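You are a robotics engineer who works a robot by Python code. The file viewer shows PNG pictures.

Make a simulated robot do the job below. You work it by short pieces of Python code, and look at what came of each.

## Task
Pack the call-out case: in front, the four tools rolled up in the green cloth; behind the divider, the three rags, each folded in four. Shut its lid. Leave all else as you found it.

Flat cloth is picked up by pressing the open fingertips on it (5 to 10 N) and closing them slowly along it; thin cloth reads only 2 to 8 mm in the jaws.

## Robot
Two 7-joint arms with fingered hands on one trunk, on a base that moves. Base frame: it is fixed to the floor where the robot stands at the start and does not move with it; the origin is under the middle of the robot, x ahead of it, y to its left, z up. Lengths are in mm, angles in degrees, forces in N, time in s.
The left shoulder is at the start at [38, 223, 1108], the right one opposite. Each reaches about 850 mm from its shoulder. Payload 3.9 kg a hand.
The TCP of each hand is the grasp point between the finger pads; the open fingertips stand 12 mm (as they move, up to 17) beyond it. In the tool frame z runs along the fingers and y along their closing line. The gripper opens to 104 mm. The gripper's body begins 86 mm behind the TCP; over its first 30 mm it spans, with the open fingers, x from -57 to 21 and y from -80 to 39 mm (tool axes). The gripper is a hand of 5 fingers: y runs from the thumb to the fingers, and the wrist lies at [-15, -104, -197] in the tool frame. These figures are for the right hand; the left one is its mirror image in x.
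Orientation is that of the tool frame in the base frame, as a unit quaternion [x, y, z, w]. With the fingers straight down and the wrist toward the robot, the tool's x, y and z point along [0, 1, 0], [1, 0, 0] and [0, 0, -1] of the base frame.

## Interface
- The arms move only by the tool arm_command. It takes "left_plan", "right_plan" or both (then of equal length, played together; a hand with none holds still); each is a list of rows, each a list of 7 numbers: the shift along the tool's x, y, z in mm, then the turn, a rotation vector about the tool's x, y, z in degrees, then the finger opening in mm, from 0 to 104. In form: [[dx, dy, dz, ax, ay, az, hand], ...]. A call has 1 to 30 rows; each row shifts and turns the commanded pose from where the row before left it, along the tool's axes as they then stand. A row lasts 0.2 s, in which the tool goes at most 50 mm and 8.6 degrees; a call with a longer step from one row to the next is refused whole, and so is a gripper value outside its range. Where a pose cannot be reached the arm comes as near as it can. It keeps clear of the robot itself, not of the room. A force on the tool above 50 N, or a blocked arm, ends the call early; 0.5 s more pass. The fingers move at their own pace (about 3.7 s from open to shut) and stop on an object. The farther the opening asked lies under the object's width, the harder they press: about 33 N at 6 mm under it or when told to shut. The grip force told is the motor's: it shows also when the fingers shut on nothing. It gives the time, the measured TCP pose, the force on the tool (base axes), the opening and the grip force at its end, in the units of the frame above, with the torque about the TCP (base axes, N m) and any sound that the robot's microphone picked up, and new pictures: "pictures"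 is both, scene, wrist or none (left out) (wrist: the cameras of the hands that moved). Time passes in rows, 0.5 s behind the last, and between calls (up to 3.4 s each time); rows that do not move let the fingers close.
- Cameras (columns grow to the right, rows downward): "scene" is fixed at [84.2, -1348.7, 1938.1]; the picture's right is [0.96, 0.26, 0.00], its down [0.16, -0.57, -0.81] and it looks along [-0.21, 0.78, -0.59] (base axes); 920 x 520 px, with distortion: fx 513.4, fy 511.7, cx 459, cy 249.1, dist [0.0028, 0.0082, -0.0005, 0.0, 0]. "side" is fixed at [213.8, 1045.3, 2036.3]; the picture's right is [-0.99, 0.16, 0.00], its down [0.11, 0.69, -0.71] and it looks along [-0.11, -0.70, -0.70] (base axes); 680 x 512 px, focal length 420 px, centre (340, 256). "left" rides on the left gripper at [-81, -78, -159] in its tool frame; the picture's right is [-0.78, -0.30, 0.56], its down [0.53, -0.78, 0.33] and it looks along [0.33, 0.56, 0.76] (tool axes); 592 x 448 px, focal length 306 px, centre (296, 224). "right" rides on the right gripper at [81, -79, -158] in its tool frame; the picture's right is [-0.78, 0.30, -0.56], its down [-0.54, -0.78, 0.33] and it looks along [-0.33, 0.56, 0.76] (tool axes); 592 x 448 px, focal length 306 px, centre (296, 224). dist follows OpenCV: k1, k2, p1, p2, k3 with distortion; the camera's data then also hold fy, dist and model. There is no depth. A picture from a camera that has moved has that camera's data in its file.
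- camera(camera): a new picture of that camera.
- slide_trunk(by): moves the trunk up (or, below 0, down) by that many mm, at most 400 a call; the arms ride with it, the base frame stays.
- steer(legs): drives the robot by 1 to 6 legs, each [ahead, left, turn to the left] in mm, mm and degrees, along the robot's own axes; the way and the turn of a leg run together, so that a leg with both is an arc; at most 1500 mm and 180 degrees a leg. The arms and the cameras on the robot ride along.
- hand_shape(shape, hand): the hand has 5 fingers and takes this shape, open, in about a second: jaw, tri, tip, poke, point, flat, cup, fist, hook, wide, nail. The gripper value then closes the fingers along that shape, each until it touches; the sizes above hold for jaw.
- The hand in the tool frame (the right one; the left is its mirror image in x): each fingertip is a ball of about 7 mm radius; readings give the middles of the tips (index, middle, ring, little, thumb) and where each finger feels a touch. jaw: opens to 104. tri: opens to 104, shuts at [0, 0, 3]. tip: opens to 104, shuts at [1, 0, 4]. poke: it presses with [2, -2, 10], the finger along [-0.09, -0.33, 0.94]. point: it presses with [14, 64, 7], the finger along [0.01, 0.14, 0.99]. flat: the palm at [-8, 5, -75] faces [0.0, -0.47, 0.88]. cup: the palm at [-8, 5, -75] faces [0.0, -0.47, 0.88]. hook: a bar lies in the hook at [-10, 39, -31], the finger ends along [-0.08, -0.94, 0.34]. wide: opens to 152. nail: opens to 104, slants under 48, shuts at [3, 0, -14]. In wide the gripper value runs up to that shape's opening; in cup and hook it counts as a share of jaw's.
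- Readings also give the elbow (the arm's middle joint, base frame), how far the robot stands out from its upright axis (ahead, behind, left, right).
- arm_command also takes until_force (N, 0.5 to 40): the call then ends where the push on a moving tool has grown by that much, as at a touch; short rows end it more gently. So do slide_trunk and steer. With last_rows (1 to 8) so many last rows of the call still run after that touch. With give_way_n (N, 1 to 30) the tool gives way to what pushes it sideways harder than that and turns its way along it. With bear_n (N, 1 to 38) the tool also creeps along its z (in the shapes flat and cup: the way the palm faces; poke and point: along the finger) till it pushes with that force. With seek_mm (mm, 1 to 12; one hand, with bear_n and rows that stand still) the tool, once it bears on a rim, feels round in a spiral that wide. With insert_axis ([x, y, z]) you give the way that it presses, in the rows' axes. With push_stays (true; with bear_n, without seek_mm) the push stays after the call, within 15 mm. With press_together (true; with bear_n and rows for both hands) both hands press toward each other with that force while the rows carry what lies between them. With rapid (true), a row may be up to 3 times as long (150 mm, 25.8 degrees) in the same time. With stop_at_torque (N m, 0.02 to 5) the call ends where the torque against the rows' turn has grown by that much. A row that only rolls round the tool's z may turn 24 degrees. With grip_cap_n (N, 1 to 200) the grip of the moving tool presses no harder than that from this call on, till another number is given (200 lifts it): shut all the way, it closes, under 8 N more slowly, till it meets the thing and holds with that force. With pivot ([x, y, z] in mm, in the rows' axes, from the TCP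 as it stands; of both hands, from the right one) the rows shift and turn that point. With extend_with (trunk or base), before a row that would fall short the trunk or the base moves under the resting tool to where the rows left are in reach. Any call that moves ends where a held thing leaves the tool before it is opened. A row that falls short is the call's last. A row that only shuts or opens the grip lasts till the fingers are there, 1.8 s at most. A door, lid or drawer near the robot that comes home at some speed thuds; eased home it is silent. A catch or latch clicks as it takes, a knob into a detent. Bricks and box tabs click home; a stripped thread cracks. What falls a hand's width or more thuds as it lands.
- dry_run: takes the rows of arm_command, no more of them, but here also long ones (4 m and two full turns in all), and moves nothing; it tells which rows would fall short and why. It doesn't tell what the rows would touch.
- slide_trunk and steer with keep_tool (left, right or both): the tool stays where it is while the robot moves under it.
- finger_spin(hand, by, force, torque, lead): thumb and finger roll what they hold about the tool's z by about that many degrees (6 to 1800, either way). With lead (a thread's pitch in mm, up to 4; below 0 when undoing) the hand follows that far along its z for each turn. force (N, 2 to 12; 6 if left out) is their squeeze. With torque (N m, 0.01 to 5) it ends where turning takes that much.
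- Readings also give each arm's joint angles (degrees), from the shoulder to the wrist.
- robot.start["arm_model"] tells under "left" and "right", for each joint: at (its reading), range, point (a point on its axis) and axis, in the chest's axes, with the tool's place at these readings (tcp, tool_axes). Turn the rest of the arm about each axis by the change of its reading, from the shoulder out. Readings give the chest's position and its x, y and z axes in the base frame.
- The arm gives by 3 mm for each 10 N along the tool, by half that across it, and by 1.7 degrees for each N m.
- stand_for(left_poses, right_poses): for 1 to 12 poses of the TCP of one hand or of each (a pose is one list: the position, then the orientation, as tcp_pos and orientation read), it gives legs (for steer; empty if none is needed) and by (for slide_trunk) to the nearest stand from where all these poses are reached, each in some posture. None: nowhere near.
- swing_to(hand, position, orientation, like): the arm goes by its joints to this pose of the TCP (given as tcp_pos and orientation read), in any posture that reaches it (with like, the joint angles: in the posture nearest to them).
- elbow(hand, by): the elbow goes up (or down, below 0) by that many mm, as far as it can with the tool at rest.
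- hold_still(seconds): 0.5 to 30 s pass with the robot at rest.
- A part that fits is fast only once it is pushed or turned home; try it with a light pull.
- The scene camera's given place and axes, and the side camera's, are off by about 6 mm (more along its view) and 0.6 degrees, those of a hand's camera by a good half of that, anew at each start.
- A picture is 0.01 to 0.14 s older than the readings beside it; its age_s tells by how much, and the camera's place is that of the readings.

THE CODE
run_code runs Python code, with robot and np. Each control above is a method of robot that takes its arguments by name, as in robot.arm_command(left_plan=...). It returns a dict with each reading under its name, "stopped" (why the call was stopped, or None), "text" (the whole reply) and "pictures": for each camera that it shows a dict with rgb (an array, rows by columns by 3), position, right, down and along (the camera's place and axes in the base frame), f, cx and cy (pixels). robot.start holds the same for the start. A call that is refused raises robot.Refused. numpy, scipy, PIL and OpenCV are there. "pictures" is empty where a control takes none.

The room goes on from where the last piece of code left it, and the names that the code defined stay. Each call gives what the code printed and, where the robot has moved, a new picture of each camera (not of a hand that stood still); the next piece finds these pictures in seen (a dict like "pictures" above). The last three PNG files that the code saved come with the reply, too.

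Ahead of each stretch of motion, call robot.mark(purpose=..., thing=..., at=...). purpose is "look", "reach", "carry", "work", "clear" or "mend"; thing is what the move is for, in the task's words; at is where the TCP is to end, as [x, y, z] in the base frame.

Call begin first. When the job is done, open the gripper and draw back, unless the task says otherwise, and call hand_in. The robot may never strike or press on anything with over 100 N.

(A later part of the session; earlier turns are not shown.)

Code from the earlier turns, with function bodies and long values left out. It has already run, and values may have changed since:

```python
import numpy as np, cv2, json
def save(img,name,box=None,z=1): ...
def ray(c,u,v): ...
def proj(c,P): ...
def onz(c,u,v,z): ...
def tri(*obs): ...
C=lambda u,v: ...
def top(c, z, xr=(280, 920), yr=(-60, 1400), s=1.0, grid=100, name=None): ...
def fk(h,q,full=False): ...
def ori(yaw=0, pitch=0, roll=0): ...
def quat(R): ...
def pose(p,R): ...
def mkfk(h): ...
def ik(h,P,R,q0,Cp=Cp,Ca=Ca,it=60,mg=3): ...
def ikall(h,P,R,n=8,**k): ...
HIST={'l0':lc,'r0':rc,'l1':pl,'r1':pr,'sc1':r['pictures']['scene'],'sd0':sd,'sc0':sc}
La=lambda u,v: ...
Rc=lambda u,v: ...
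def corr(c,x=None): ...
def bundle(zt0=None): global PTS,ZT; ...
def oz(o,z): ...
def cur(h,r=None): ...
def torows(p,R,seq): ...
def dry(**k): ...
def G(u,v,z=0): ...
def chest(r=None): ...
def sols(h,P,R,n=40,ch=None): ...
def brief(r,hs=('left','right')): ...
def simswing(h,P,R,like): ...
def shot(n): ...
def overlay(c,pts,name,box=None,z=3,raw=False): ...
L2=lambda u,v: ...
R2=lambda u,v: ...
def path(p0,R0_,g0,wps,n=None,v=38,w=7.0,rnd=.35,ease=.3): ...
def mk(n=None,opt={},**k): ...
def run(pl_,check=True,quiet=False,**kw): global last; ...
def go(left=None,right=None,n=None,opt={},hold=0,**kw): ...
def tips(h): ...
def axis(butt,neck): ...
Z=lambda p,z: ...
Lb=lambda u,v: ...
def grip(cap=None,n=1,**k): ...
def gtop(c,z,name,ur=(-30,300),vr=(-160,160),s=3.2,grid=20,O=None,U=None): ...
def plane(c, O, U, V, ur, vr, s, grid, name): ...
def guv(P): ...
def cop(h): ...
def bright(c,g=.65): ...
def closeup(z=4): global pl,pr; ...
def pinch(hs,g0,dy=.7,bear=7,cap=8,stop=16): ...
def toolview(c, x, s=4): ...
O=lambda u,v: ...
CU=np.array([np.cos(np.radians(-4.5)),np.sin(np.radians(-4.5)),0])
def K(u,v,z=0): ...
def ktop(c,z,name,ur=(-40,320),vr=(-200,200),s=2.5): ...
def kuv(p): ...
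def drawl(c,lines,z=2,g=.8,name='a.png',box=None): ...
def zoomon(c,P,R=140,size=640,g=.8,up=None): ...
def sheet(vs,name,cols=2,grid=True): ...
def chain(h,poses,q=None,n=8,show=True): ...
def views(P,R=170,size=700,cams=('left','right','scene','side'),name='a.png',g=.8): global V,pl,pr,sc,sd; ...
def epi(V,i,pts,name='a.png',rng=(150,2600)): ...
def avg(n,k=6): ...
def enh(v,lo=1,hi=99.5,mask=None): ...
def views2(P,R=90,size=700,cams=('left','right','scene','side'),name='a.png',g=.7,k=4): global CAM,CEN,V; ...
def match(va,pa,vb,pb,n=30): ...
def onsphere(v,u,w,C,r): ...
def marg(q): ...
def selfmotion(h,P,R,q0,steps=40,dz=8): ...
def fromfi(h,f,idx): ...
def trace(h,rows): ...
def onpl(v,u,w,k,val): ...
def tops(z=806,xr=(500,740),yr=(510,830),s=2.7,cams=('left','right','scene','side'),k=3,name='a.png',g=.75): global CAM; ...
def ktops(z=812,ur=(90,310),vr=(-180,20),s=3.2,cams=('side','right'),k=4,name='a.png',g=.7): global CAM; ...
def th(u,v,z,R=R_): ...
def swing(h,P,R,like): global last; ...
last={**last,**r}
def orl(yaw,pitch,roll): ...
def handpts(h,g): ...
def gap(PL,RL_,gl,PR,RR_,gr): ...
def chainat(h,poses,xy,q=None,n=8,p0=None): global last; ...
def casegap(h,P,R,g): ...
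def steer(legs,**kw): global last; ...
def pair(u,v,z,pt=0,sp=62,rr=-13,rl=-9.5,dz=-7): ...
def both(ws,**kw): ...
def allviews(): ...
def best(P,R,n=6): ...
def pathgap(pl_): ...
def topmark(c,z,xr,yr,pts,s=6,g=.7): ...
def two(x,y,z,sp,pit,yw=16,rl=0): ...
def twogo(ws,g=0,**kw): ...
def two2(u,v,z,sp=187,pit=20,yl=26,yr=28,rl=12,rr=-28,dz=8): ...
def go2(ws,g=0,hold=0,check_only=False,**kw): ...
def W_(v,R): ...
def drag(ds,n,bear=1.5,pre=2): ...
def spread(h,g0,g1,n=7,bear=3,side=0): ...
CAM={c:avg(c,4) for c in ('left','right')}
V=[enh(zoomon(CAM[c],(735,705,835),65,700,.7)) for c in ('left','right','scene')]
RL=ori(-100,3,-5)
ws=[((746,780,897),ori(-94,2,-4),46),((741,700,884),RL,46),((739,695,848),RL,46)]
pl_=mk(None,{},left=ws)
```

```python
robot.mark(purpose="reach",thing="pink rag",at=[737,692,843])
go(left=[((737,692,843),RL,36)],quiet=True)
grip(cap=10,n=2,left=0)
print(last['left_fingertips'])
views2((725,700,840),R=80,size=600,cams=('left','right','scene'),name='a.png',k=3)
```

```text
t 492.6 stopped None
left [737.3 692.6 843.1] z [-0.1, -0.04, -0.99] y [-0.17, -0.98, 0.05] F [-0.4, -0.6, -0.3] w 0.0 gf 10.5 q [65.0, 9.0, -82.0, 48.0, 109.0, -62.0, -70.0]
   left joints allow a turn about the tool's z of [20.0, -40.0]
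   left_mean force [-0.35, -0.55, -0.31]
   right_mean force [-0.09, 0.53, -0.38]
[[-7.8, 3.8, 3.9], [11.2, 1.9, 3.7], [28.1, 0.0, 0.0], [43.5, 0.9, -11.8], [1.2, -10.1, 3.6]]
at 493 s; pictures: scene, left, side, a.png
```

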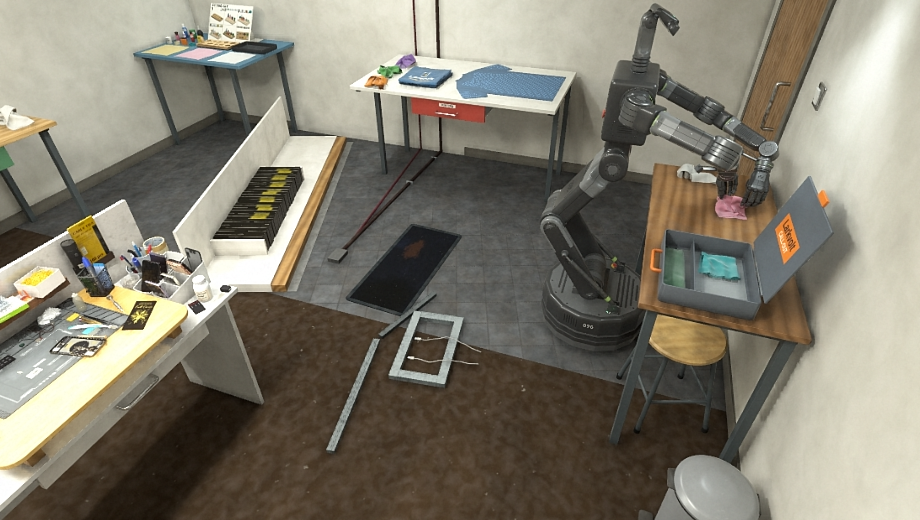

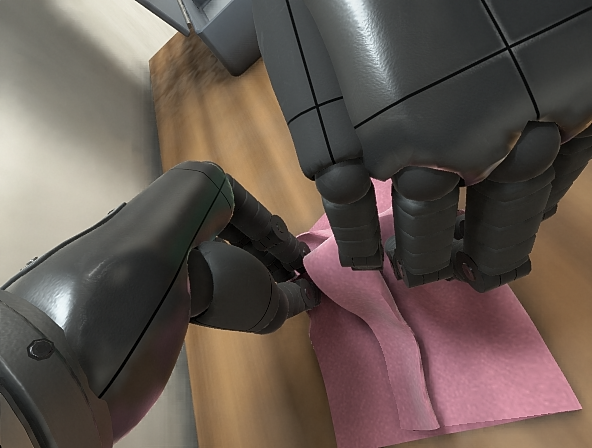

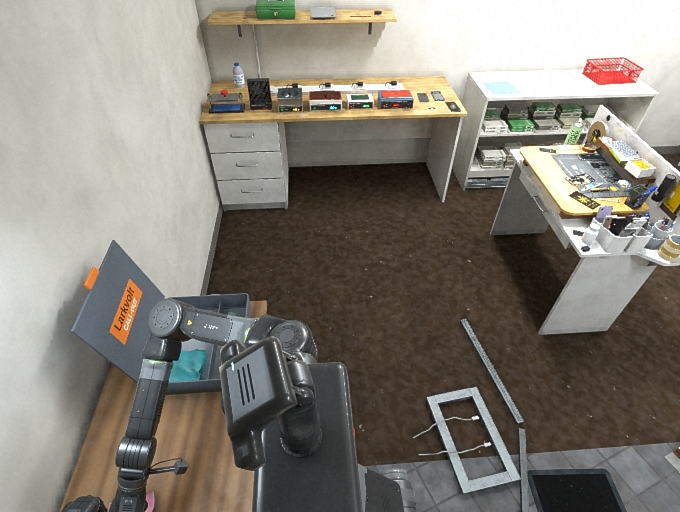

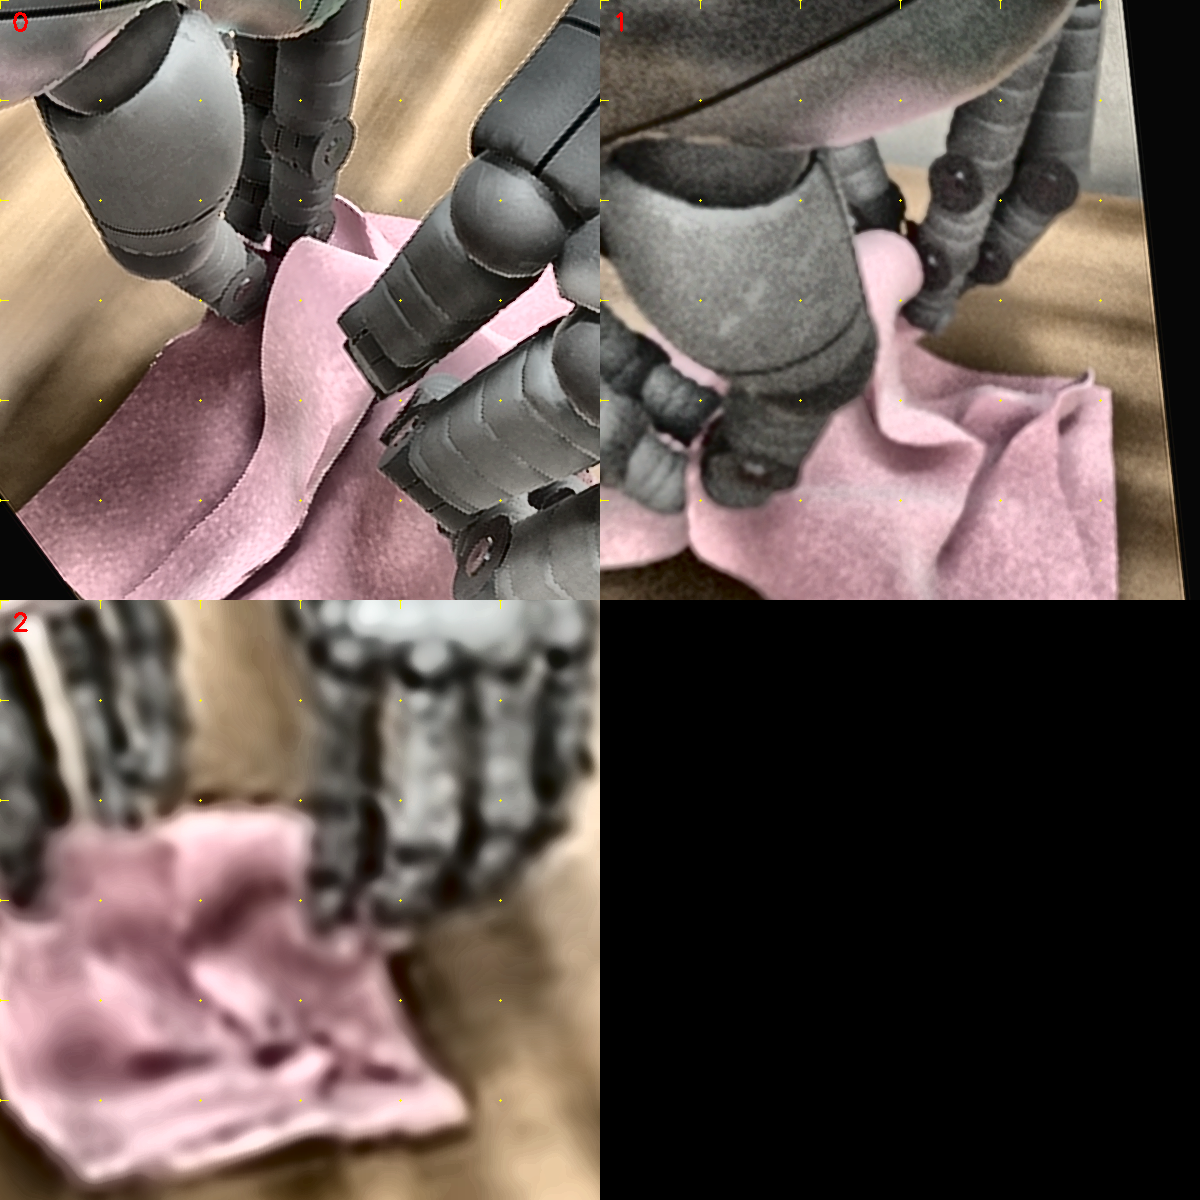

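```python
PR=np.array([660,712,1020.]);PL=PR+CU*91+[0,0,-5]
wr=[((655,718,900),ori(83,-1,-14),0),(PR,ori(85.5,-4,-14),0)]
wl=[((740,694,894),ori(-99,3,-4),0),(PL,ori(-94.5,5,-1),0)]
pl_=mk(None,{},left=wl,right=wr);print(len(pl_['left']),pathgap(pl_))
chain('left',[w[:2] for w in wl]);chain('right',[w[:2] for w in wr])
for u,rr,rl in ((143,-14,0),(143,-14,3),(140,-16,5)):
    for v,z,pt in ((-100,30,0),(-100,26,-10),(-100,26,10)):
        a,b=pair(u,v,z,pt,sp=91,rr=rr,rl=rl,dz=-4)
        print(u,rr,rl,v,z,pt,gap(a[0],a[1],10,b[0],b[1],10)[0],casegap('left',a[0],a[1],24),casegap('right',b[0],b[1],24))
```

```text
5 (3, 5, (np.float64(28.6), [-3.0, -28.0, -65.0], [-45.0, 27.0, -43.0]))
left [740. 694. 894.] q [70.0, 13.0, -82.0, 57.0, 109.0, -63.0, -62.0] err 0.1 elbow [ 570. 1009. 1134.] wrist [ 786.  803. 1084.]
left [ 751.  705. 1015.] q [79.0, 21.0, -79.0, 70.0, 109.0, -64.0, -49.0] err 0.3 elbow [ 578. 1051. 1190.] wrist [ 778.  824. 1202.]
right [655. 718. 900.] q [88.0, 29.0, -115.0, 105.0, 69.0, -28.0, -5.0] err 0.1 elbow [ 515.  365. 1226.] wrist [ 610.  622. 1097.]
right [ 660.  712. 1020.] q [103.0, 31.0, -110.0, 109.0, 92.0, -39.0, -18.0] err 0.0 elbow [ 504.  356. 1302.] wrist [ 620.  624. 1222.]
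143 -14 0 -100 30 0 27.5 {'back': np.float64(-1.0), 'div': np.float64(103.0), 'left': np.float64(171.0), 'right': np.float64(13.0), 'lid': np.float64(7.0), 'floor': np.float64(9.0)} {'back': np.float64(98.0), 'div': np.float64(7.0), 'left': np.float64(230.0), 'right': np.float64(8.0), 'lid': np.float64(107.0), 'floor': np.float64(13.0)}
143 -14 0 -100 26 -10 27.5 {'back': np.float64(-1.0), 'div': np.float64(102.0), 'left': np.float64(205.0), 'right': np.float64(7.0), 'lid': np.float64(7.0), 'floor': np.float64(4.0)} {'back': np.float64(98.0), 'div': np.float64(7.0), 'left': np.float64(235.0), 'right': np.float64(-3.0), 'lid': np.float64(108.0), 'floor': np.float64(7.0)}
143 -14 0 -100 26 10 27.6 {'back': np.float64(-1.0), 'div': np.float64(93.0), 'left': np.float64(129.0), 'right': np.float64(19.0), 'lid': np.float64(7.0), 'floor': np.float64(2.0)} {'back': np.float64(98.0), 'div': np.float64(4.0), 'left': np.float64(222.0), 'right': np.float64(16.0), 'lid': np.float64(110.0), 'floor': np.float64(5.0)}
143 -14 3 -100 30 0 24.1 {'back': np.float64(2.0), 'div': np.float64(101.0), 'left': np.float64(171.0), 'right': np.float64(12.0), 'lid': np.float64(11.0), 'floor': np.float64(9.0)} {'back': np.float64(98.0), 'div': np.float64(7.0), 'left': np.float64(230.0), 'right': np.float64(8.0), 'lid': np.float64(107.0), 'floor': np.float64(13.0)}
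143 -14 3 -100 26 -10 24.1 {'back': np.float64(2.0), 'div': np.float64(100.0), 'left': np.float64(205.0), 'right': np.float64(7.0), 'lid': np.float64(11.0), 'floor': np.float64(3.0)} {'back': np.float64(98.0), 'div': np.float64(7.0), 'left': np.float64(235.0), 'right': np.float64(-3.0), 'lid': np.float64(108.0), 'floor': np.float64(7.0)}
143 -14 3 -100 26 10 24.2 {'back': np.float64(2.0), 'div': np.float64(87.0), 'left': np.float64(130.0), 'right': np.float64(19.0), 'lid': np.float64(11.0), 'floor': np.float64(2.0)} {'back': np.float64(98.0), 'div': np.float64(4.0), 'left': np.float64(222.0), 'right': np.float64(16.0), 'lid': np.float64(110.0), 'floor': np.float64(5.0)}
140 -16 5 -100 30 0 23.3 {'back': np.float64(6.0), 'div': np.float64(97.0), 'left': np.float64(171.0), 'right': np.float64(12.0), 'lid': np.float64(16.0), 'floor': np.float64(9.0)} {'back': np.float64(102.0), 'div': np.float64(3.0), 'left': np.float64(230.0), 'right': np.float64(8.0), 'lid': np.float64(112.0), 'floor': np.float64(13.0)}
140 -16 5 -100 26 -10 23.3 {'back': np.float64(6.0), 'div': np.float64(95.0), 'left': np.float64(205.0), 'right': np.float64(6.0), 'lid': np.float64(17.0), 'floor': np.float64(3.0)} {'back': np.float64(102.0), 'div': np.float64(3.0), 'left': np.float64(235.0), 'right': np.float64(-3.0), 'lid': np.float64(113.0), 'floor': np.float64(7.0)}
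140 -16 5 -100 26 10 23.3 {'back': np.float64(6.0), 'div': np.float64(81.0), 'left': np.float64(130.0), 'right': np.float64(19.0), 'lid': np.float64(16.0), 'floor': np.float64(2.0)} {'back': np.float64(102.0), 'div': np.float64(0.0), 'left': np.float64(222.0), 'right': np.float64(16.0), 'lid': np.float64(115.0), 'floor': np.float64(5.0)}
at 493 s; pictures: none, as the robot has not moved
```

```python
robot.mark(purpose="carry",thing="pink rag",at=[660,712,1020])
wr=[((655,718,900),ori(83,-1,-14),0,3),(PR,ori(85.5,-4,-14),0,6)]
wl=[((740,694,894),ori(-99,3,-4),0,3),(PL,ori(-94.5,5,1),0,6)]
go(left=wl,right=wr,hold=2)
views2((705,708,955),R=110,size=600,cams=('left','right','scene'),name='a.png',k=3)
```

```text
t 495.9 stopped None
left [ 749.8  704.7 1015. ] z [0.01, -0.09, -1.0] y [-0.08, -0.99, 0.09] F [-0.9, -0.8, -0.3] w 0.0 gf 9.9 q [80.0, 22.0, -80.0, 73.0, 108.0, -61.0, -48.0]
right [ 658.8  713.1 1019.8] z [0.24, -0.09, -0.97] y [0.08, 0.99, -0.08] F [0.7, 0.7, -0.4] w 7.2 gf 9.9 q [104.0, 31.0, -110.0, 109.0, 92.0, -39.0, -17.0]
   left joints allow a turn about the tool's z of [60.0, -90.0]
   left_mean force [-0.96, -0.77, -0.25]
   right_mean force [0.66, 0.49, -0.42]
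   right joints allow a turn about the tool's z of [160.0, -170.0]
at 496 s; pictures: scene, right, left, side, a.png
```

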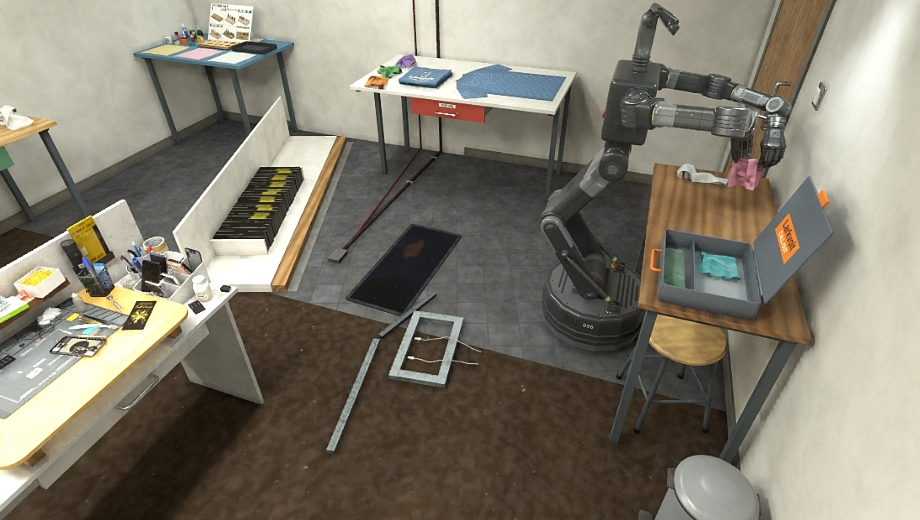

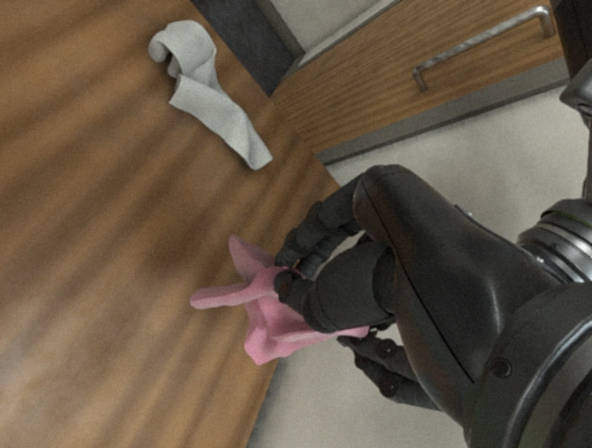

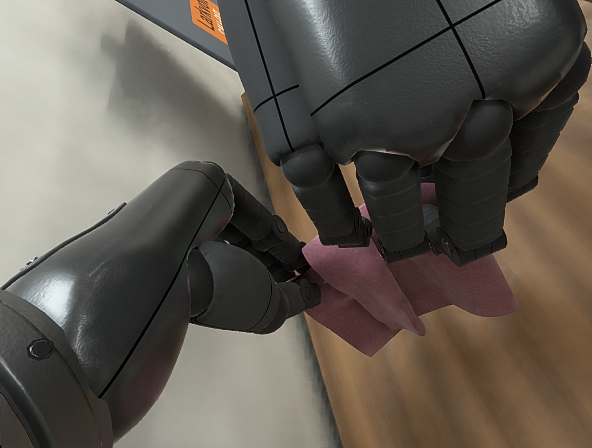

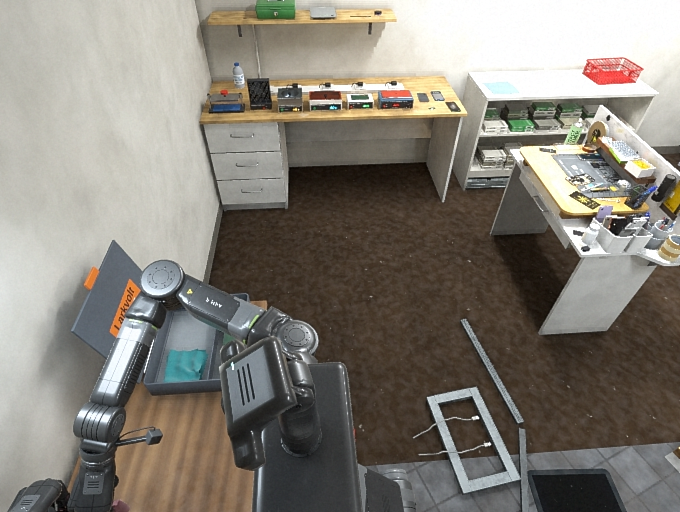

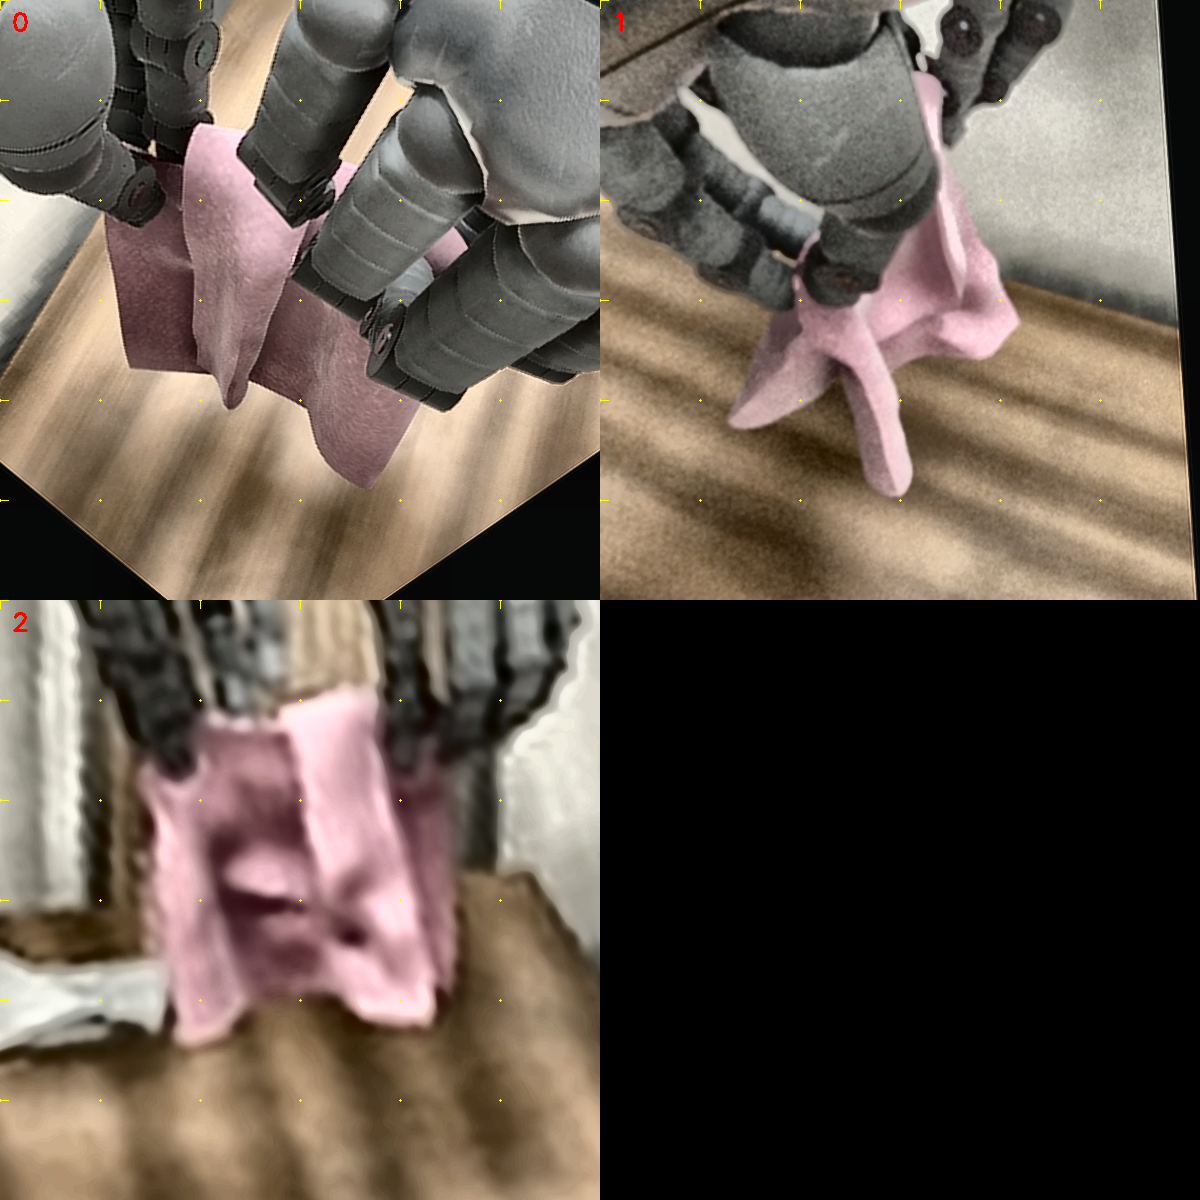

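```python
print(last['robot x, y, heading'],last['chest position'])
def pk(v,z,pt=0,u=143,sp=91,rr=-14,rl=4,dz=-5):return pair(u,v,z,pt,sp=sp,rr=rr,rl=rl,dz=dz)
W=[(95,160,0),(72,124,0),(35,112,0),(-9,96,0),(-56,68,-4),(-88,36,-8)]
for xy in ((100,280),(100,240),(100,200)):
    print(xy)
    chainat('left',[pk(*w)[0][:2] for w in W],xy);chainat('right',[pk(*w)[1][:2] for w in W],xy)
for w in W[-2:]:
    a,b=pk(*w);print(w,gap(a[0],a[1],10,b[0],b[1],10)[0],casegap('left',a[0],a[1],24),casegap('right',b[0],b[1],24))
HIST['pk_hang']=dict(CAM)
```

```text
[235.6, 752.5, -4.1] [209.1, 757.6, 1246.4]
(100, 280)
left [631. 271. 955.] q [75.0, 25.0, -82.0, 71.0, 106.0, -58.0, -55.0] err 0.1 elbow [ 431.  603. 1168.] wrist [ 641.  386. 1147.]
left [629. 248. 919.] q [72.0, 21.0, -83.0, 67.0, 104.0, -55.0, -57.0] err 0.0 elbow [ 432.  581. 1150.] wrist [ 639.  363. 1111.]
left [626. 212. 907.] q [71.0, 15.0, -84.0, 63.0, 103.0, -53.0, -56.0] err 0.0 elbow [ 437.  549. 1144.] wrist [ 636.  326. 1099.]
left [623. 168. 891.] q [70.0, 8.0, -85.0, 56.0, 102.0, -51.0, -56.0] err 0.1 elbow [ 437.  507. 1137.] wrist [ 633.  282. 1083.]
left [619. 121. 863.] q [70.0, -4.0, -87.0, 42.0, 100.0, -51.0, -57.0] err 0.3 elbow [ 429.  439. 1133.] wrist [ 628.  221. 1063.]
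left [616.  89. 831.] q [68.0, -20.0, -89.0, 16.0, 105.0, -53.0, -68.0] err 1.0 elbow [ 397.  353. 1133.] wrist [ 623.  176. 1037.]
right [540. 278. 960.] q [95.0, 25.0, -112.0, 102.0, 85.0, -30.0, -15.0] err 0.2 elbow [ 391.  -85. 1262.] wrist [ 499.  177. 1155.]
right [538. 256. 924.] q [91.0, 28.0, -115.0, 101.0, 82.0, -27.0, -17.0] err 0.0 elbow [ 385.  -99. 1243.] wrist [ 497.  154. 1119.]
right [535. 219. 912.] q [90.0, 33.0, -116.0, 103.0, 85.0, -25.0, -24.0] err 0.1 elbow [ 368. -125. 1238.] wrist [ 494.  117. 1107.]
right [532. 175. 896.] q [89.0, 39.0, -117.0, 103.0, 91.0, -24.0, -35.0] err 0.2 elbow [ 346. -154. 1230.] wrist [ 490.   73. 1091.]
right [528. 128. 868.] q [80.0, 48.0, -111.0, 100.0, 105.0, -24.0, -59.0] err 0.0 elbow [ 308. -187. 1196.] wrist [ 486.   13. 1055.]
right [526.  96. 836.] q [68.0, 52.0, -101.0, 94.0, 119.0, -27.0, -81.0] err 0.3 elbow [ 277. -201. 1159.] wrist [ 482.  -31. 1015.]
(100, 240)
left [631. 271. 955.] q [74.0, 30.0, -81.0, 74.0, 107.0, -59.0, -58.0] err 0.2 elbow [ 420.  592. 1168.] wrist [ 641.  386. 1147.]
left [629. 248. 919.] q [71.0, 26.0, -82.0, 70.0, 105.0, -56.0, -60.0] err 0.0 elbow [ 423.  571. 1150.] wrist [ 639.  363. 1111.]
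left [626. 212. 907.] q [71.0, 21.0, -83.0, 67.0, 104.0, -54.0, -58.0] err 0.0 elbow [ 430.  543. 1144.] wrist [ 636.  326. 1099.]
left [623. 168. 891.] q [70.0, 14.0, -84.0, 62.0, 102.0, -51.0, -57.0] err 0.1 elbow [ 434.  505. 1136.] wrist [ 633.  282. 1083.]
left [619. 121. 863.] q [69.0, 4.0, -87.0, 51.0, 100.0, -51.0, -55.0] err 0.2 elbow [ 435.  445. 1131.] wrist [ 628.  221. 1063.]
left [616.  89. 831.] q [68.0, -7.0, -89.0, 36.0, 99.0, -51.0, -59.0] err 0.3 elbow [ 422.  383. 1124.] wrist [ 624.  175. 1037.]
right [540. 278. 960.] q [95.0, 19.0, -112.0, 99.0, 82.0, -31.0, -9.0] err 0.3 elbow [ 406.  -91. 1262.] wrist [ 499.  177. 1155.]
right [538. 256. 924.] q [91.0, 21.0, -114.0, 99.0, 79.0, -27.0, -10.0] err 0.0 elbow [ 400. -105. 1242.] wrist [ 497.  154. 1119.]
right [535. 219. 912.] q [91.0, 27.0, -116.0, 101.0, 80.0, -25.0, -15.0] err 0.1 elbow [ 387. -134. 1239.] wrist [ 494.  117. 1107.]
right [532. 175. 896.] q [90.0, 33.0, -118.0, 102.0, 84.0, -23.0, -24.0] err 0.1 elbow [ 369. -164. 1234.] wrist [ 490.   73. 1091.]
right [528. 128. 868.] q [83.0, 42.0, -116.0, 101.0, 98.0, -20.0, -47.0] err 0.3 elbow [ 335. -203. 1205.] wrist [ 486.   13. 1055.]
right [526.  96. 836.] q [70.0, 47.0, -105.0, 96.0, 112.0, -22.0, -71.0] err 0.0 elbow [ 300. -224. 1161.] wrist [ 482.  -31. 1015.]
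(100, 200)
left [631. 271. 955.] q [73.0, 35.0, -80.0, 75.0, 109.0, -61.0, -62.0] err 0.3 elbow [ 407.  578. 1169.] wrist [ 641.  385. 1147.]
left [629. 248. 919.] q [70.0, 32.0, -81.0, 72.0, 107.0, -57.0, -63.0] err 0.0 elbow [ 412.  559. 1151.] wrist [ 639.  363. 1111.]
left [626. 212. 907.] q [70.0, 27.0, -82.0, 70.0, 105.0, -55.0, -60.0] err 0.0 elbow [ 420.  533. 1144.] wrist [ 636.  326. 1099.]
left [623. 168. 891.] q [69.0, 21.0, -83.0, 66.0, 103.0, -52.0, -58.0] err 0.0 elbow [ 428.  499. 1136.] wrist [ 633.  282. 1083.]
left [619. 121. 863.] q [69.0, 11.0, -87.0, 58.0, 100.0, -51.0, -55.0] err 0.1 elbow [ 434.  444. 1130.] wrist [ 628.  221. 1063.]
left [616.  89. 831.] q [68.0, 2.0, -90.0, 47.0, 98.0, -51.0, -56.0] err 0.2 elbow [ 430.  392. 1122.] wrist [ 624.  175. 1037.]
right [540. 278. 960.] q [94.0, 12.0, -111.0, 94.0, 81.0, -31.0, -5.0] err 0.0 elbow [ 416.  -95. 1260.] wrist [ 499.  177. 1155.]
right [538. 256. 924.] q [91.0, 15.0, -114.0, 95.0, 77.0, -28.0, -5.0] err 0.1 elbow [ 412. -110. 1241.] wrist [ 497.  154. 1119.]
right [535. 219. 912.] q [90.0, 20.0, -116.0, 98.0, 76.0, -26.0, -8.0] err 0.0 elbow [ 402. -140. 1238.] wrist [ 494.  117. 1107.]
right [532. 175. 896.] q [90.0, 27.0, -118.0, 100.0, 78.0, -23.0, -14.0] err 0.1 elbow [ 387. -173. 1234.] wrist [ 490.   73. 1091.]
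right [528. 128. 868.] q [86.0, 34.0, -121.0, 100.0, 88.0, -16.0, -31.0] err 0.3 elbow [ 362. -212. 1216.] wrist [ 486.   13. 1055.]
right [526.  96. 836.] q [74.0, 41.0, -111.0, 96.0, 105.0, -17.0, -59.0] err 0.1 elbow [ 327. -241. 1169.] wrist [ 482.  -31. 1015.]
(-56, 68, -4) 22.8 {'back': np.float64(4.0), 'div': np.float64(107.0), 'left': np.float64(175.0), 'right': np.float64(56.0), 'lid': np.float64(12.0), 'floor': np.float64(46.0)} {'back': np.float64(100.0), 'div': np.float64(21.0), 'left': np.float64(189.0), 'right': np.float64(55.0), 'lid': np.float64(106.0), 'floor': np.float64(51.0)}
(-88, 36, -8) 22.8 {'back': np.float64(2.0), 'div': np.float64(101.0), 'left': np.float64(193.0), 'right': np.float64(20.0), 'lid': np.float64(12.0), 'floor': np.float64(13.0)} {'back': np.float64(98.0), 'div': np.float64(10.0), 'left': np.float64(222.0), 'right': np.float64(13.0), 'lid': np.float64(104.0), 'floor': np.float64(17.0)}
at 496 s; pictures: none, as the robot has not moved
```

```python
robot.mark(purpose="carry",thing="pink rag",at=[523,236,1020])
r=steer([[-109,-199,0],[-30,-153,0],[37,-134,0]])
print(last['robot x, y, heading'],r['stopped'] if r else None);print(cur('left')[0],cur('right')[0],kuv(cur('right')[0]),kuv(cur('left')[0]))
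c=(cur('left')[0]+cur('right')[0])/2-[0,0,65]
views2(c,R=110,size=600,cams=('left','right','scene','side'),name='a.png',k=4)
```

```text
t 500.4 stopped None
left [ 613.9  227.4 1014.9] z [0.01, -0.09, -1.0] y [-0.08, -0.99, 0.09] F [-0.5, -0.5, -0.3] w 0.0 gf 10.0 q [80.0, 22.0, -80.0, 73.0, 108.0, -61.0, -48.0]
right [ 522.9  235.9 1019.7] z [0.24, -0.09, -0.97] y [0.08, 0.99, -0.07] F [0.5, 0.6, -0.2] w 6.8 gf 10.3 q [104.0, 32.0, -111.0, 110.0, 91.0, -38.0, -17.0]
   left joints allow a turn about the tool's z of [60.0, -90.0]
   left_mean force [-0.96, -0.77, -0.25]
   right_mean force [0.66, 0.49, -0.42]
   right joints allow a turn about the tool's z of [160.0, -170.0]
[98.6, 280.8, -4.3] [73.4, 280.2, 1246.3]
[98.6, 280.8, -4.3] None
[ 613.9  227.4 1014.9] [ 522.9  235.9 1019.7] [129.3  51.2 219.7] [220.7  49.9 214.9]
at 501 s; pictures: scene, right, left, side, a.png
```

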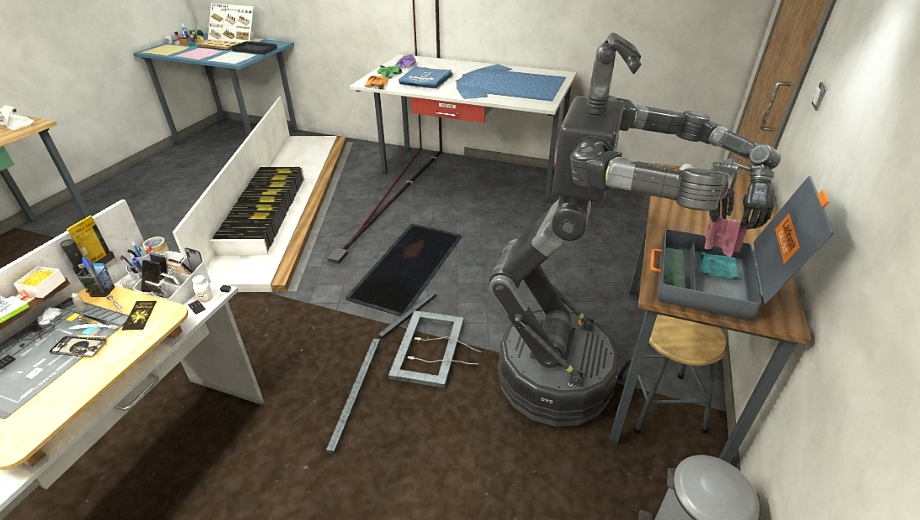

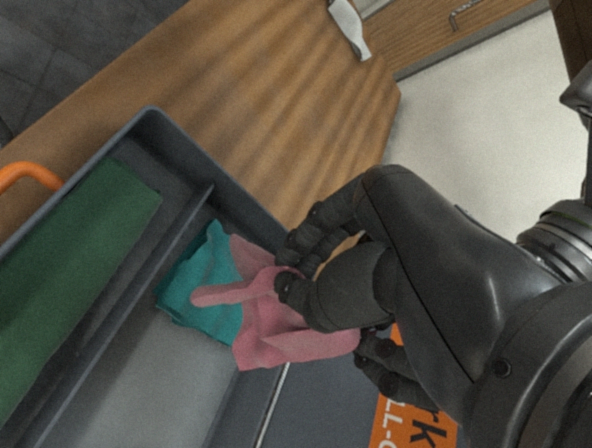

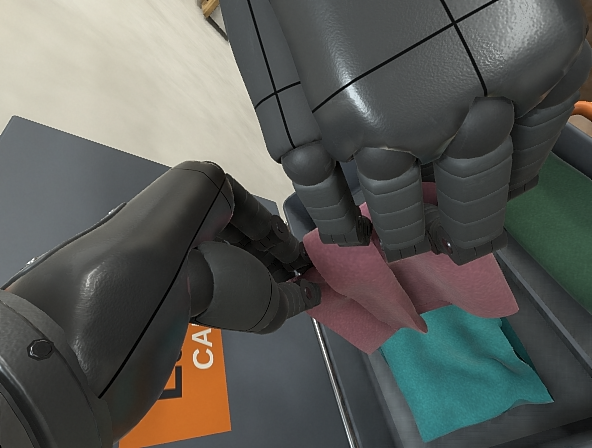

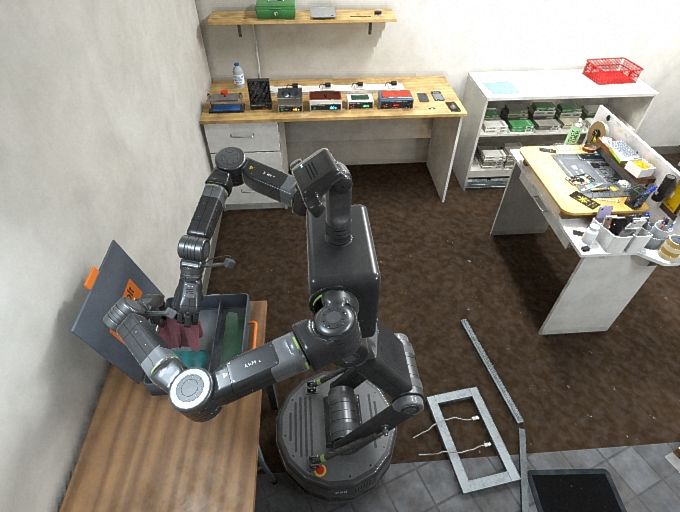

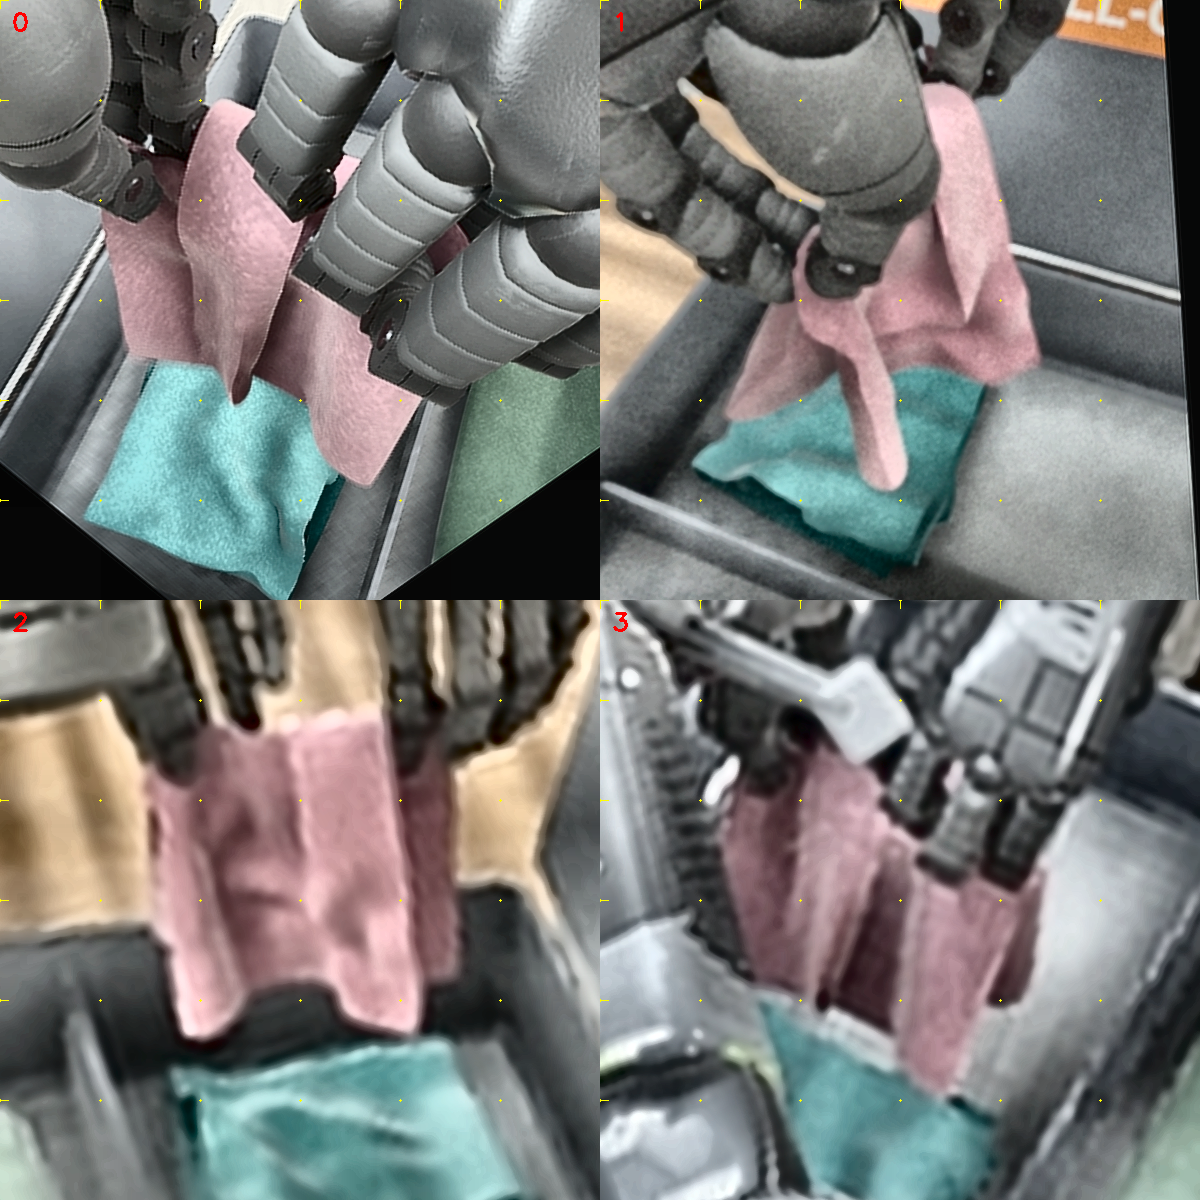

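```python
HIST['pk_hang2']=dict(CAM)
for nm,o in (('-y near',[(V[1],283,487),(V[2],195,436)]),('+y near',[(V[0],365,485),(V[1],130,415),(V[3],342,492)]),('-y far',[(V[1],437,362),(V[2],412,428)]),('+y far',[(V[0],130,355),(V[2],455,375)]),('pleat',[(V[0],236,402),(V[3],222,405)])):
    P,e=tri(*o);print(nm,kuv(P),e)
```

```text
-y near [129.6  38.1 105.1] [3.5, 3.5]
+y near [129.6  99.1 117.7] [1.3, 3.9, 2.8]
-y far [200.6   0.4 118.6] [6.7, 6.7]
+y far [243.5  78.3  95.3] [2.3, 2.3]
pleat [187.4  87.9 124.5] [0.2, 0.2]
at 501 s; pictures: none, as the robot has not moved
```

```python
def bothk(ws,hold=0,check_only=False,**kw):
    L_=[];R2_=[]
    for w in ws:
        a,b=pk(*w[:3],**(w[4] if len(w)>4 else {}));L_.append(a+(w[3],));R2_.append(b+(w[3],))
    pl_=mk(None,{},left=L_,right=R2_);print('gap',pathgap(pl_))
    if check_only:
        chain('left',[x[:2] for x in L_]);chain('right',[x[:2] for x in R2_]);return
    for k in pl_:pl_[k]+=[[0]*6+[0]]*hold
    return run(pl_,**kw)
robot.mark(purpose="carry",thing="pink rag",at=K(143,-88,36).tolist())
bothk([(118,160,2,4),(125,122,2,3),(85,115,2,2),(35,108,0,3),(-9,97,0,3)])
c=K(190,20,50)
views2(c,R=120,size=600,cams=('left','right','scene','side'),name='a.png',k=4)
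```

```text
gap (5, 17, (np.float64(23.0), [-3.0, -28.0, -65.0], [-45.0, 27.0, -43.0]))
t 505.3 stopped None
left [622.6 167.5 892. ] z [0.06, -0.06, -1.0] y [-0.08, -1.0, 0.05] F [-0.6, -0.7, -0.4] w 0.0 gf 9.9 q [70.0, 8.0, -84.0, 57.0, 102.0, -52.0, -56.0]
right [532.1 174.7 896.8] z [0.24, -0.02, -0.97] y [0.08, 1.0, -0.0] F [0.3, 0.3, -0.4] w 6.8 gf 9.7 q [89.0, 39.0, -117.0, 103.0, 90.0, -25.0, -34.0]
   left joints allow a turn about the tool's z of [30.0, -20.0]
   right joints allow a turn about the tool's z of [0.0, -170.0]
at 505 s; pictures: scene, right, left, side, a.png
```

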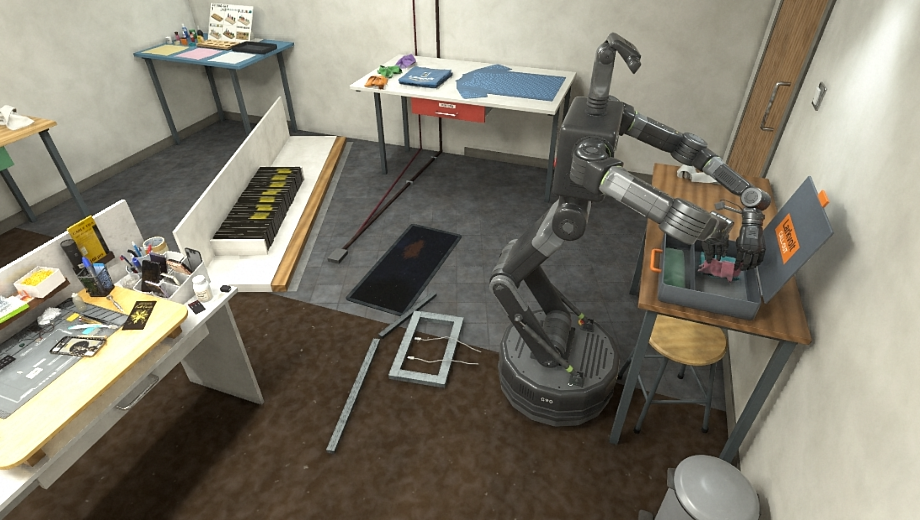

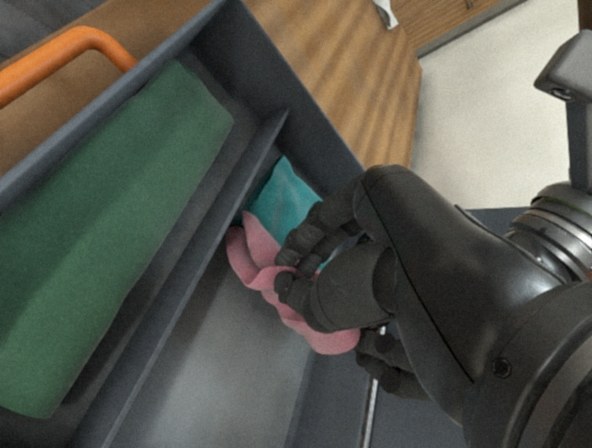

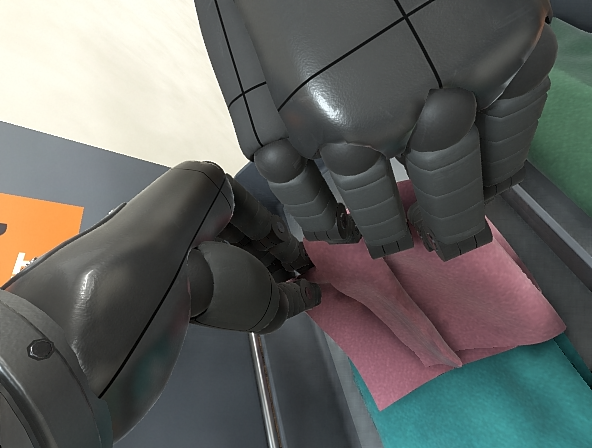

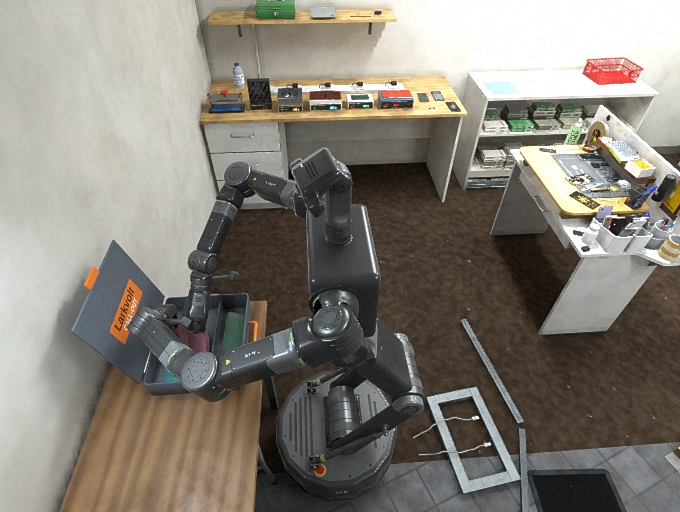

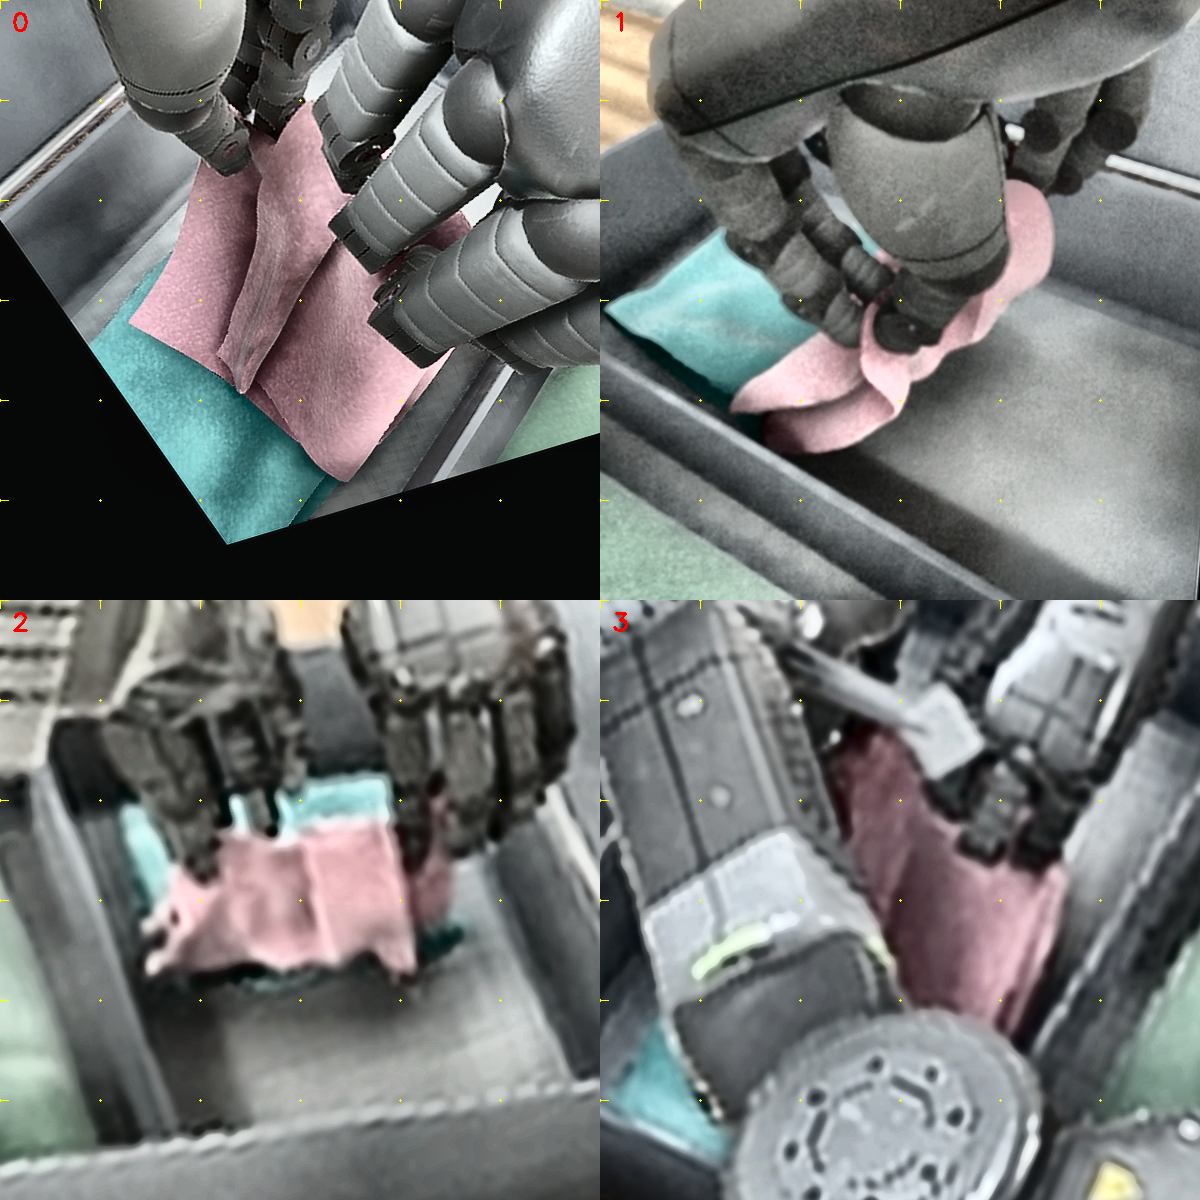

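```python
ws=[(-52,86,0,3),(-84,62,0,3),(-94,34,-2,3)]
bothk(ws,check_only=True)
for w in ws:
    a,b=pk(*w[:3]);print(w,casegap('left',a[0],a[1],24),casegap('right',b[0],b[1],24))
bothk(ws,hold=2)
views2(K(190,-55,20),R=120,size=600,cams=('left','right','scene','side'),name='a.png',k=4)
```

```text
gap (0, 10, (np.float64(22.9), [-3.0, -28.0, -65.0], [-45.0, 27.0, -43.0]))
left [619. 125. 881.] q [69.0, 1.0, -84.0, 48.0, 101.0, -50.0, -57.0] err 0.1 elbow [ 433.  462. 1132.] wrist [ 629.  239. 1073.]
left [617.  93. 857.] q [67.0, -7.0, -83.0, 37.0, 102.0, -50.0, -62.0] err 0.2 elbow [ 420.  416. 1123.] wrist [ 627.  207. 1049.]
left [616.  83. 829.] q [66.0, -15.0, -82.0, 22.0, 103.0, -51.0, -70.0] err 0.3 elbow [ 403.  372. 1120.] wrist [ 626.  190. 1025.]
right [528. 132. 886.] q [86.0, 45.0, -116.0, 103.0, 97.0, -25.0, -46.0] err 0.2 elbow [ 323. -182. 1221.] wrist [ 487.   31. 1081.]
right [526. 100. 862.] q [82.0, 49.0, -114.0, 100.0, 102.0, -25.0, -57.0] err 0.1 elbow [ 306. -196. 1205.] wrist [ 485.   -1. 1057.]
right [525.  90. 834.] q [75.0, 50.0, -110.0, 96.0, 108.0, -24.0, -68.0] err 0.1 elbow [ 296. -198. 1181.] wrist [ 483.  -18. 1025.]
(-52, 86, 0, 3) {'back': np.float64(16.0), 'div': np.float64(111.0), 'left': np.float64(173.0), 'right': np.float64(69.0), 'lid': np.float64(17.0), 'floor': np.float64(64.0)} {'back': np.float64(103.0), 'div': np.float64(32.0), 'left': np.float64(186.0), 'right': np.float64(69.0), 'lid': np.float64(111.0), 'floor': np.float64(69.0)}
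(-84, 62, 0, 3) {'back': np.float64(4.0), 'div': np.float64(106.0), 'left': np.float64(180.0), 'right': np.float64(31.0), 'lid': np.float64(11.0), 'floor': np.float64(40.0)} {'back': np.float64(99.0), 'div': np.float64(18.0), 'left': np.float64(214.0), 'right': np.float64(30.0), 'lid': np.float64(105.0), 'floor': np.float64(45.0)}
(-94, 34, -2, 3) {'back': np.float64(2.0), 'div': np.float64(101.0), 'left': np.float64(176.0), 'right': np.float64(17.0), 'lid': np.float64(12.0), 'floor': np.float64(13.0)} {'back': np.float64(98.0), 'div': np.float64(8.0), 'left': np.float64(225.0), 'right': np.float64(12.0), 'lid': np.float64(109.0), 'floor': np.float64(17.0)}
gap (0, 10, (np.float64(22.9), [-3.0, -28.0, -65.0], [-45.0, 27.0, -43.0]))
t 508.8 stopped None
left [616.6  83.7 829. ] z [0.07, -0.02, -1.0] y [-0.07, -1.0, 0.02] F [-0.7, -0.7, 0.0] w 0.0 gf 9.6 q [65.0, -14.0, -81.0, 24.0, 100.0, -50.0, -68.0]
right [525.2  90.6 834.4] z [0.24, 0.02, -0.97] y [0.08, 1.0, 0.04] F [0.6, 0.4, -0.3] w 6.8 gf 10.4 q [76.0, 50.0, -111.0, 96.0, 109.0, -24.0, -69.0]
   left joints allow a turn about the tool's z of [0.0, -20.0]
   right joints allow a turn about the tool's z of [10.0, -120.0]
   left_mean force [-1.01, -0.6, -0.11]
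   right_mean force [0.81, 0.41, -0.31]
at 509 s; pictures: scene, right, left, side, a.png
```

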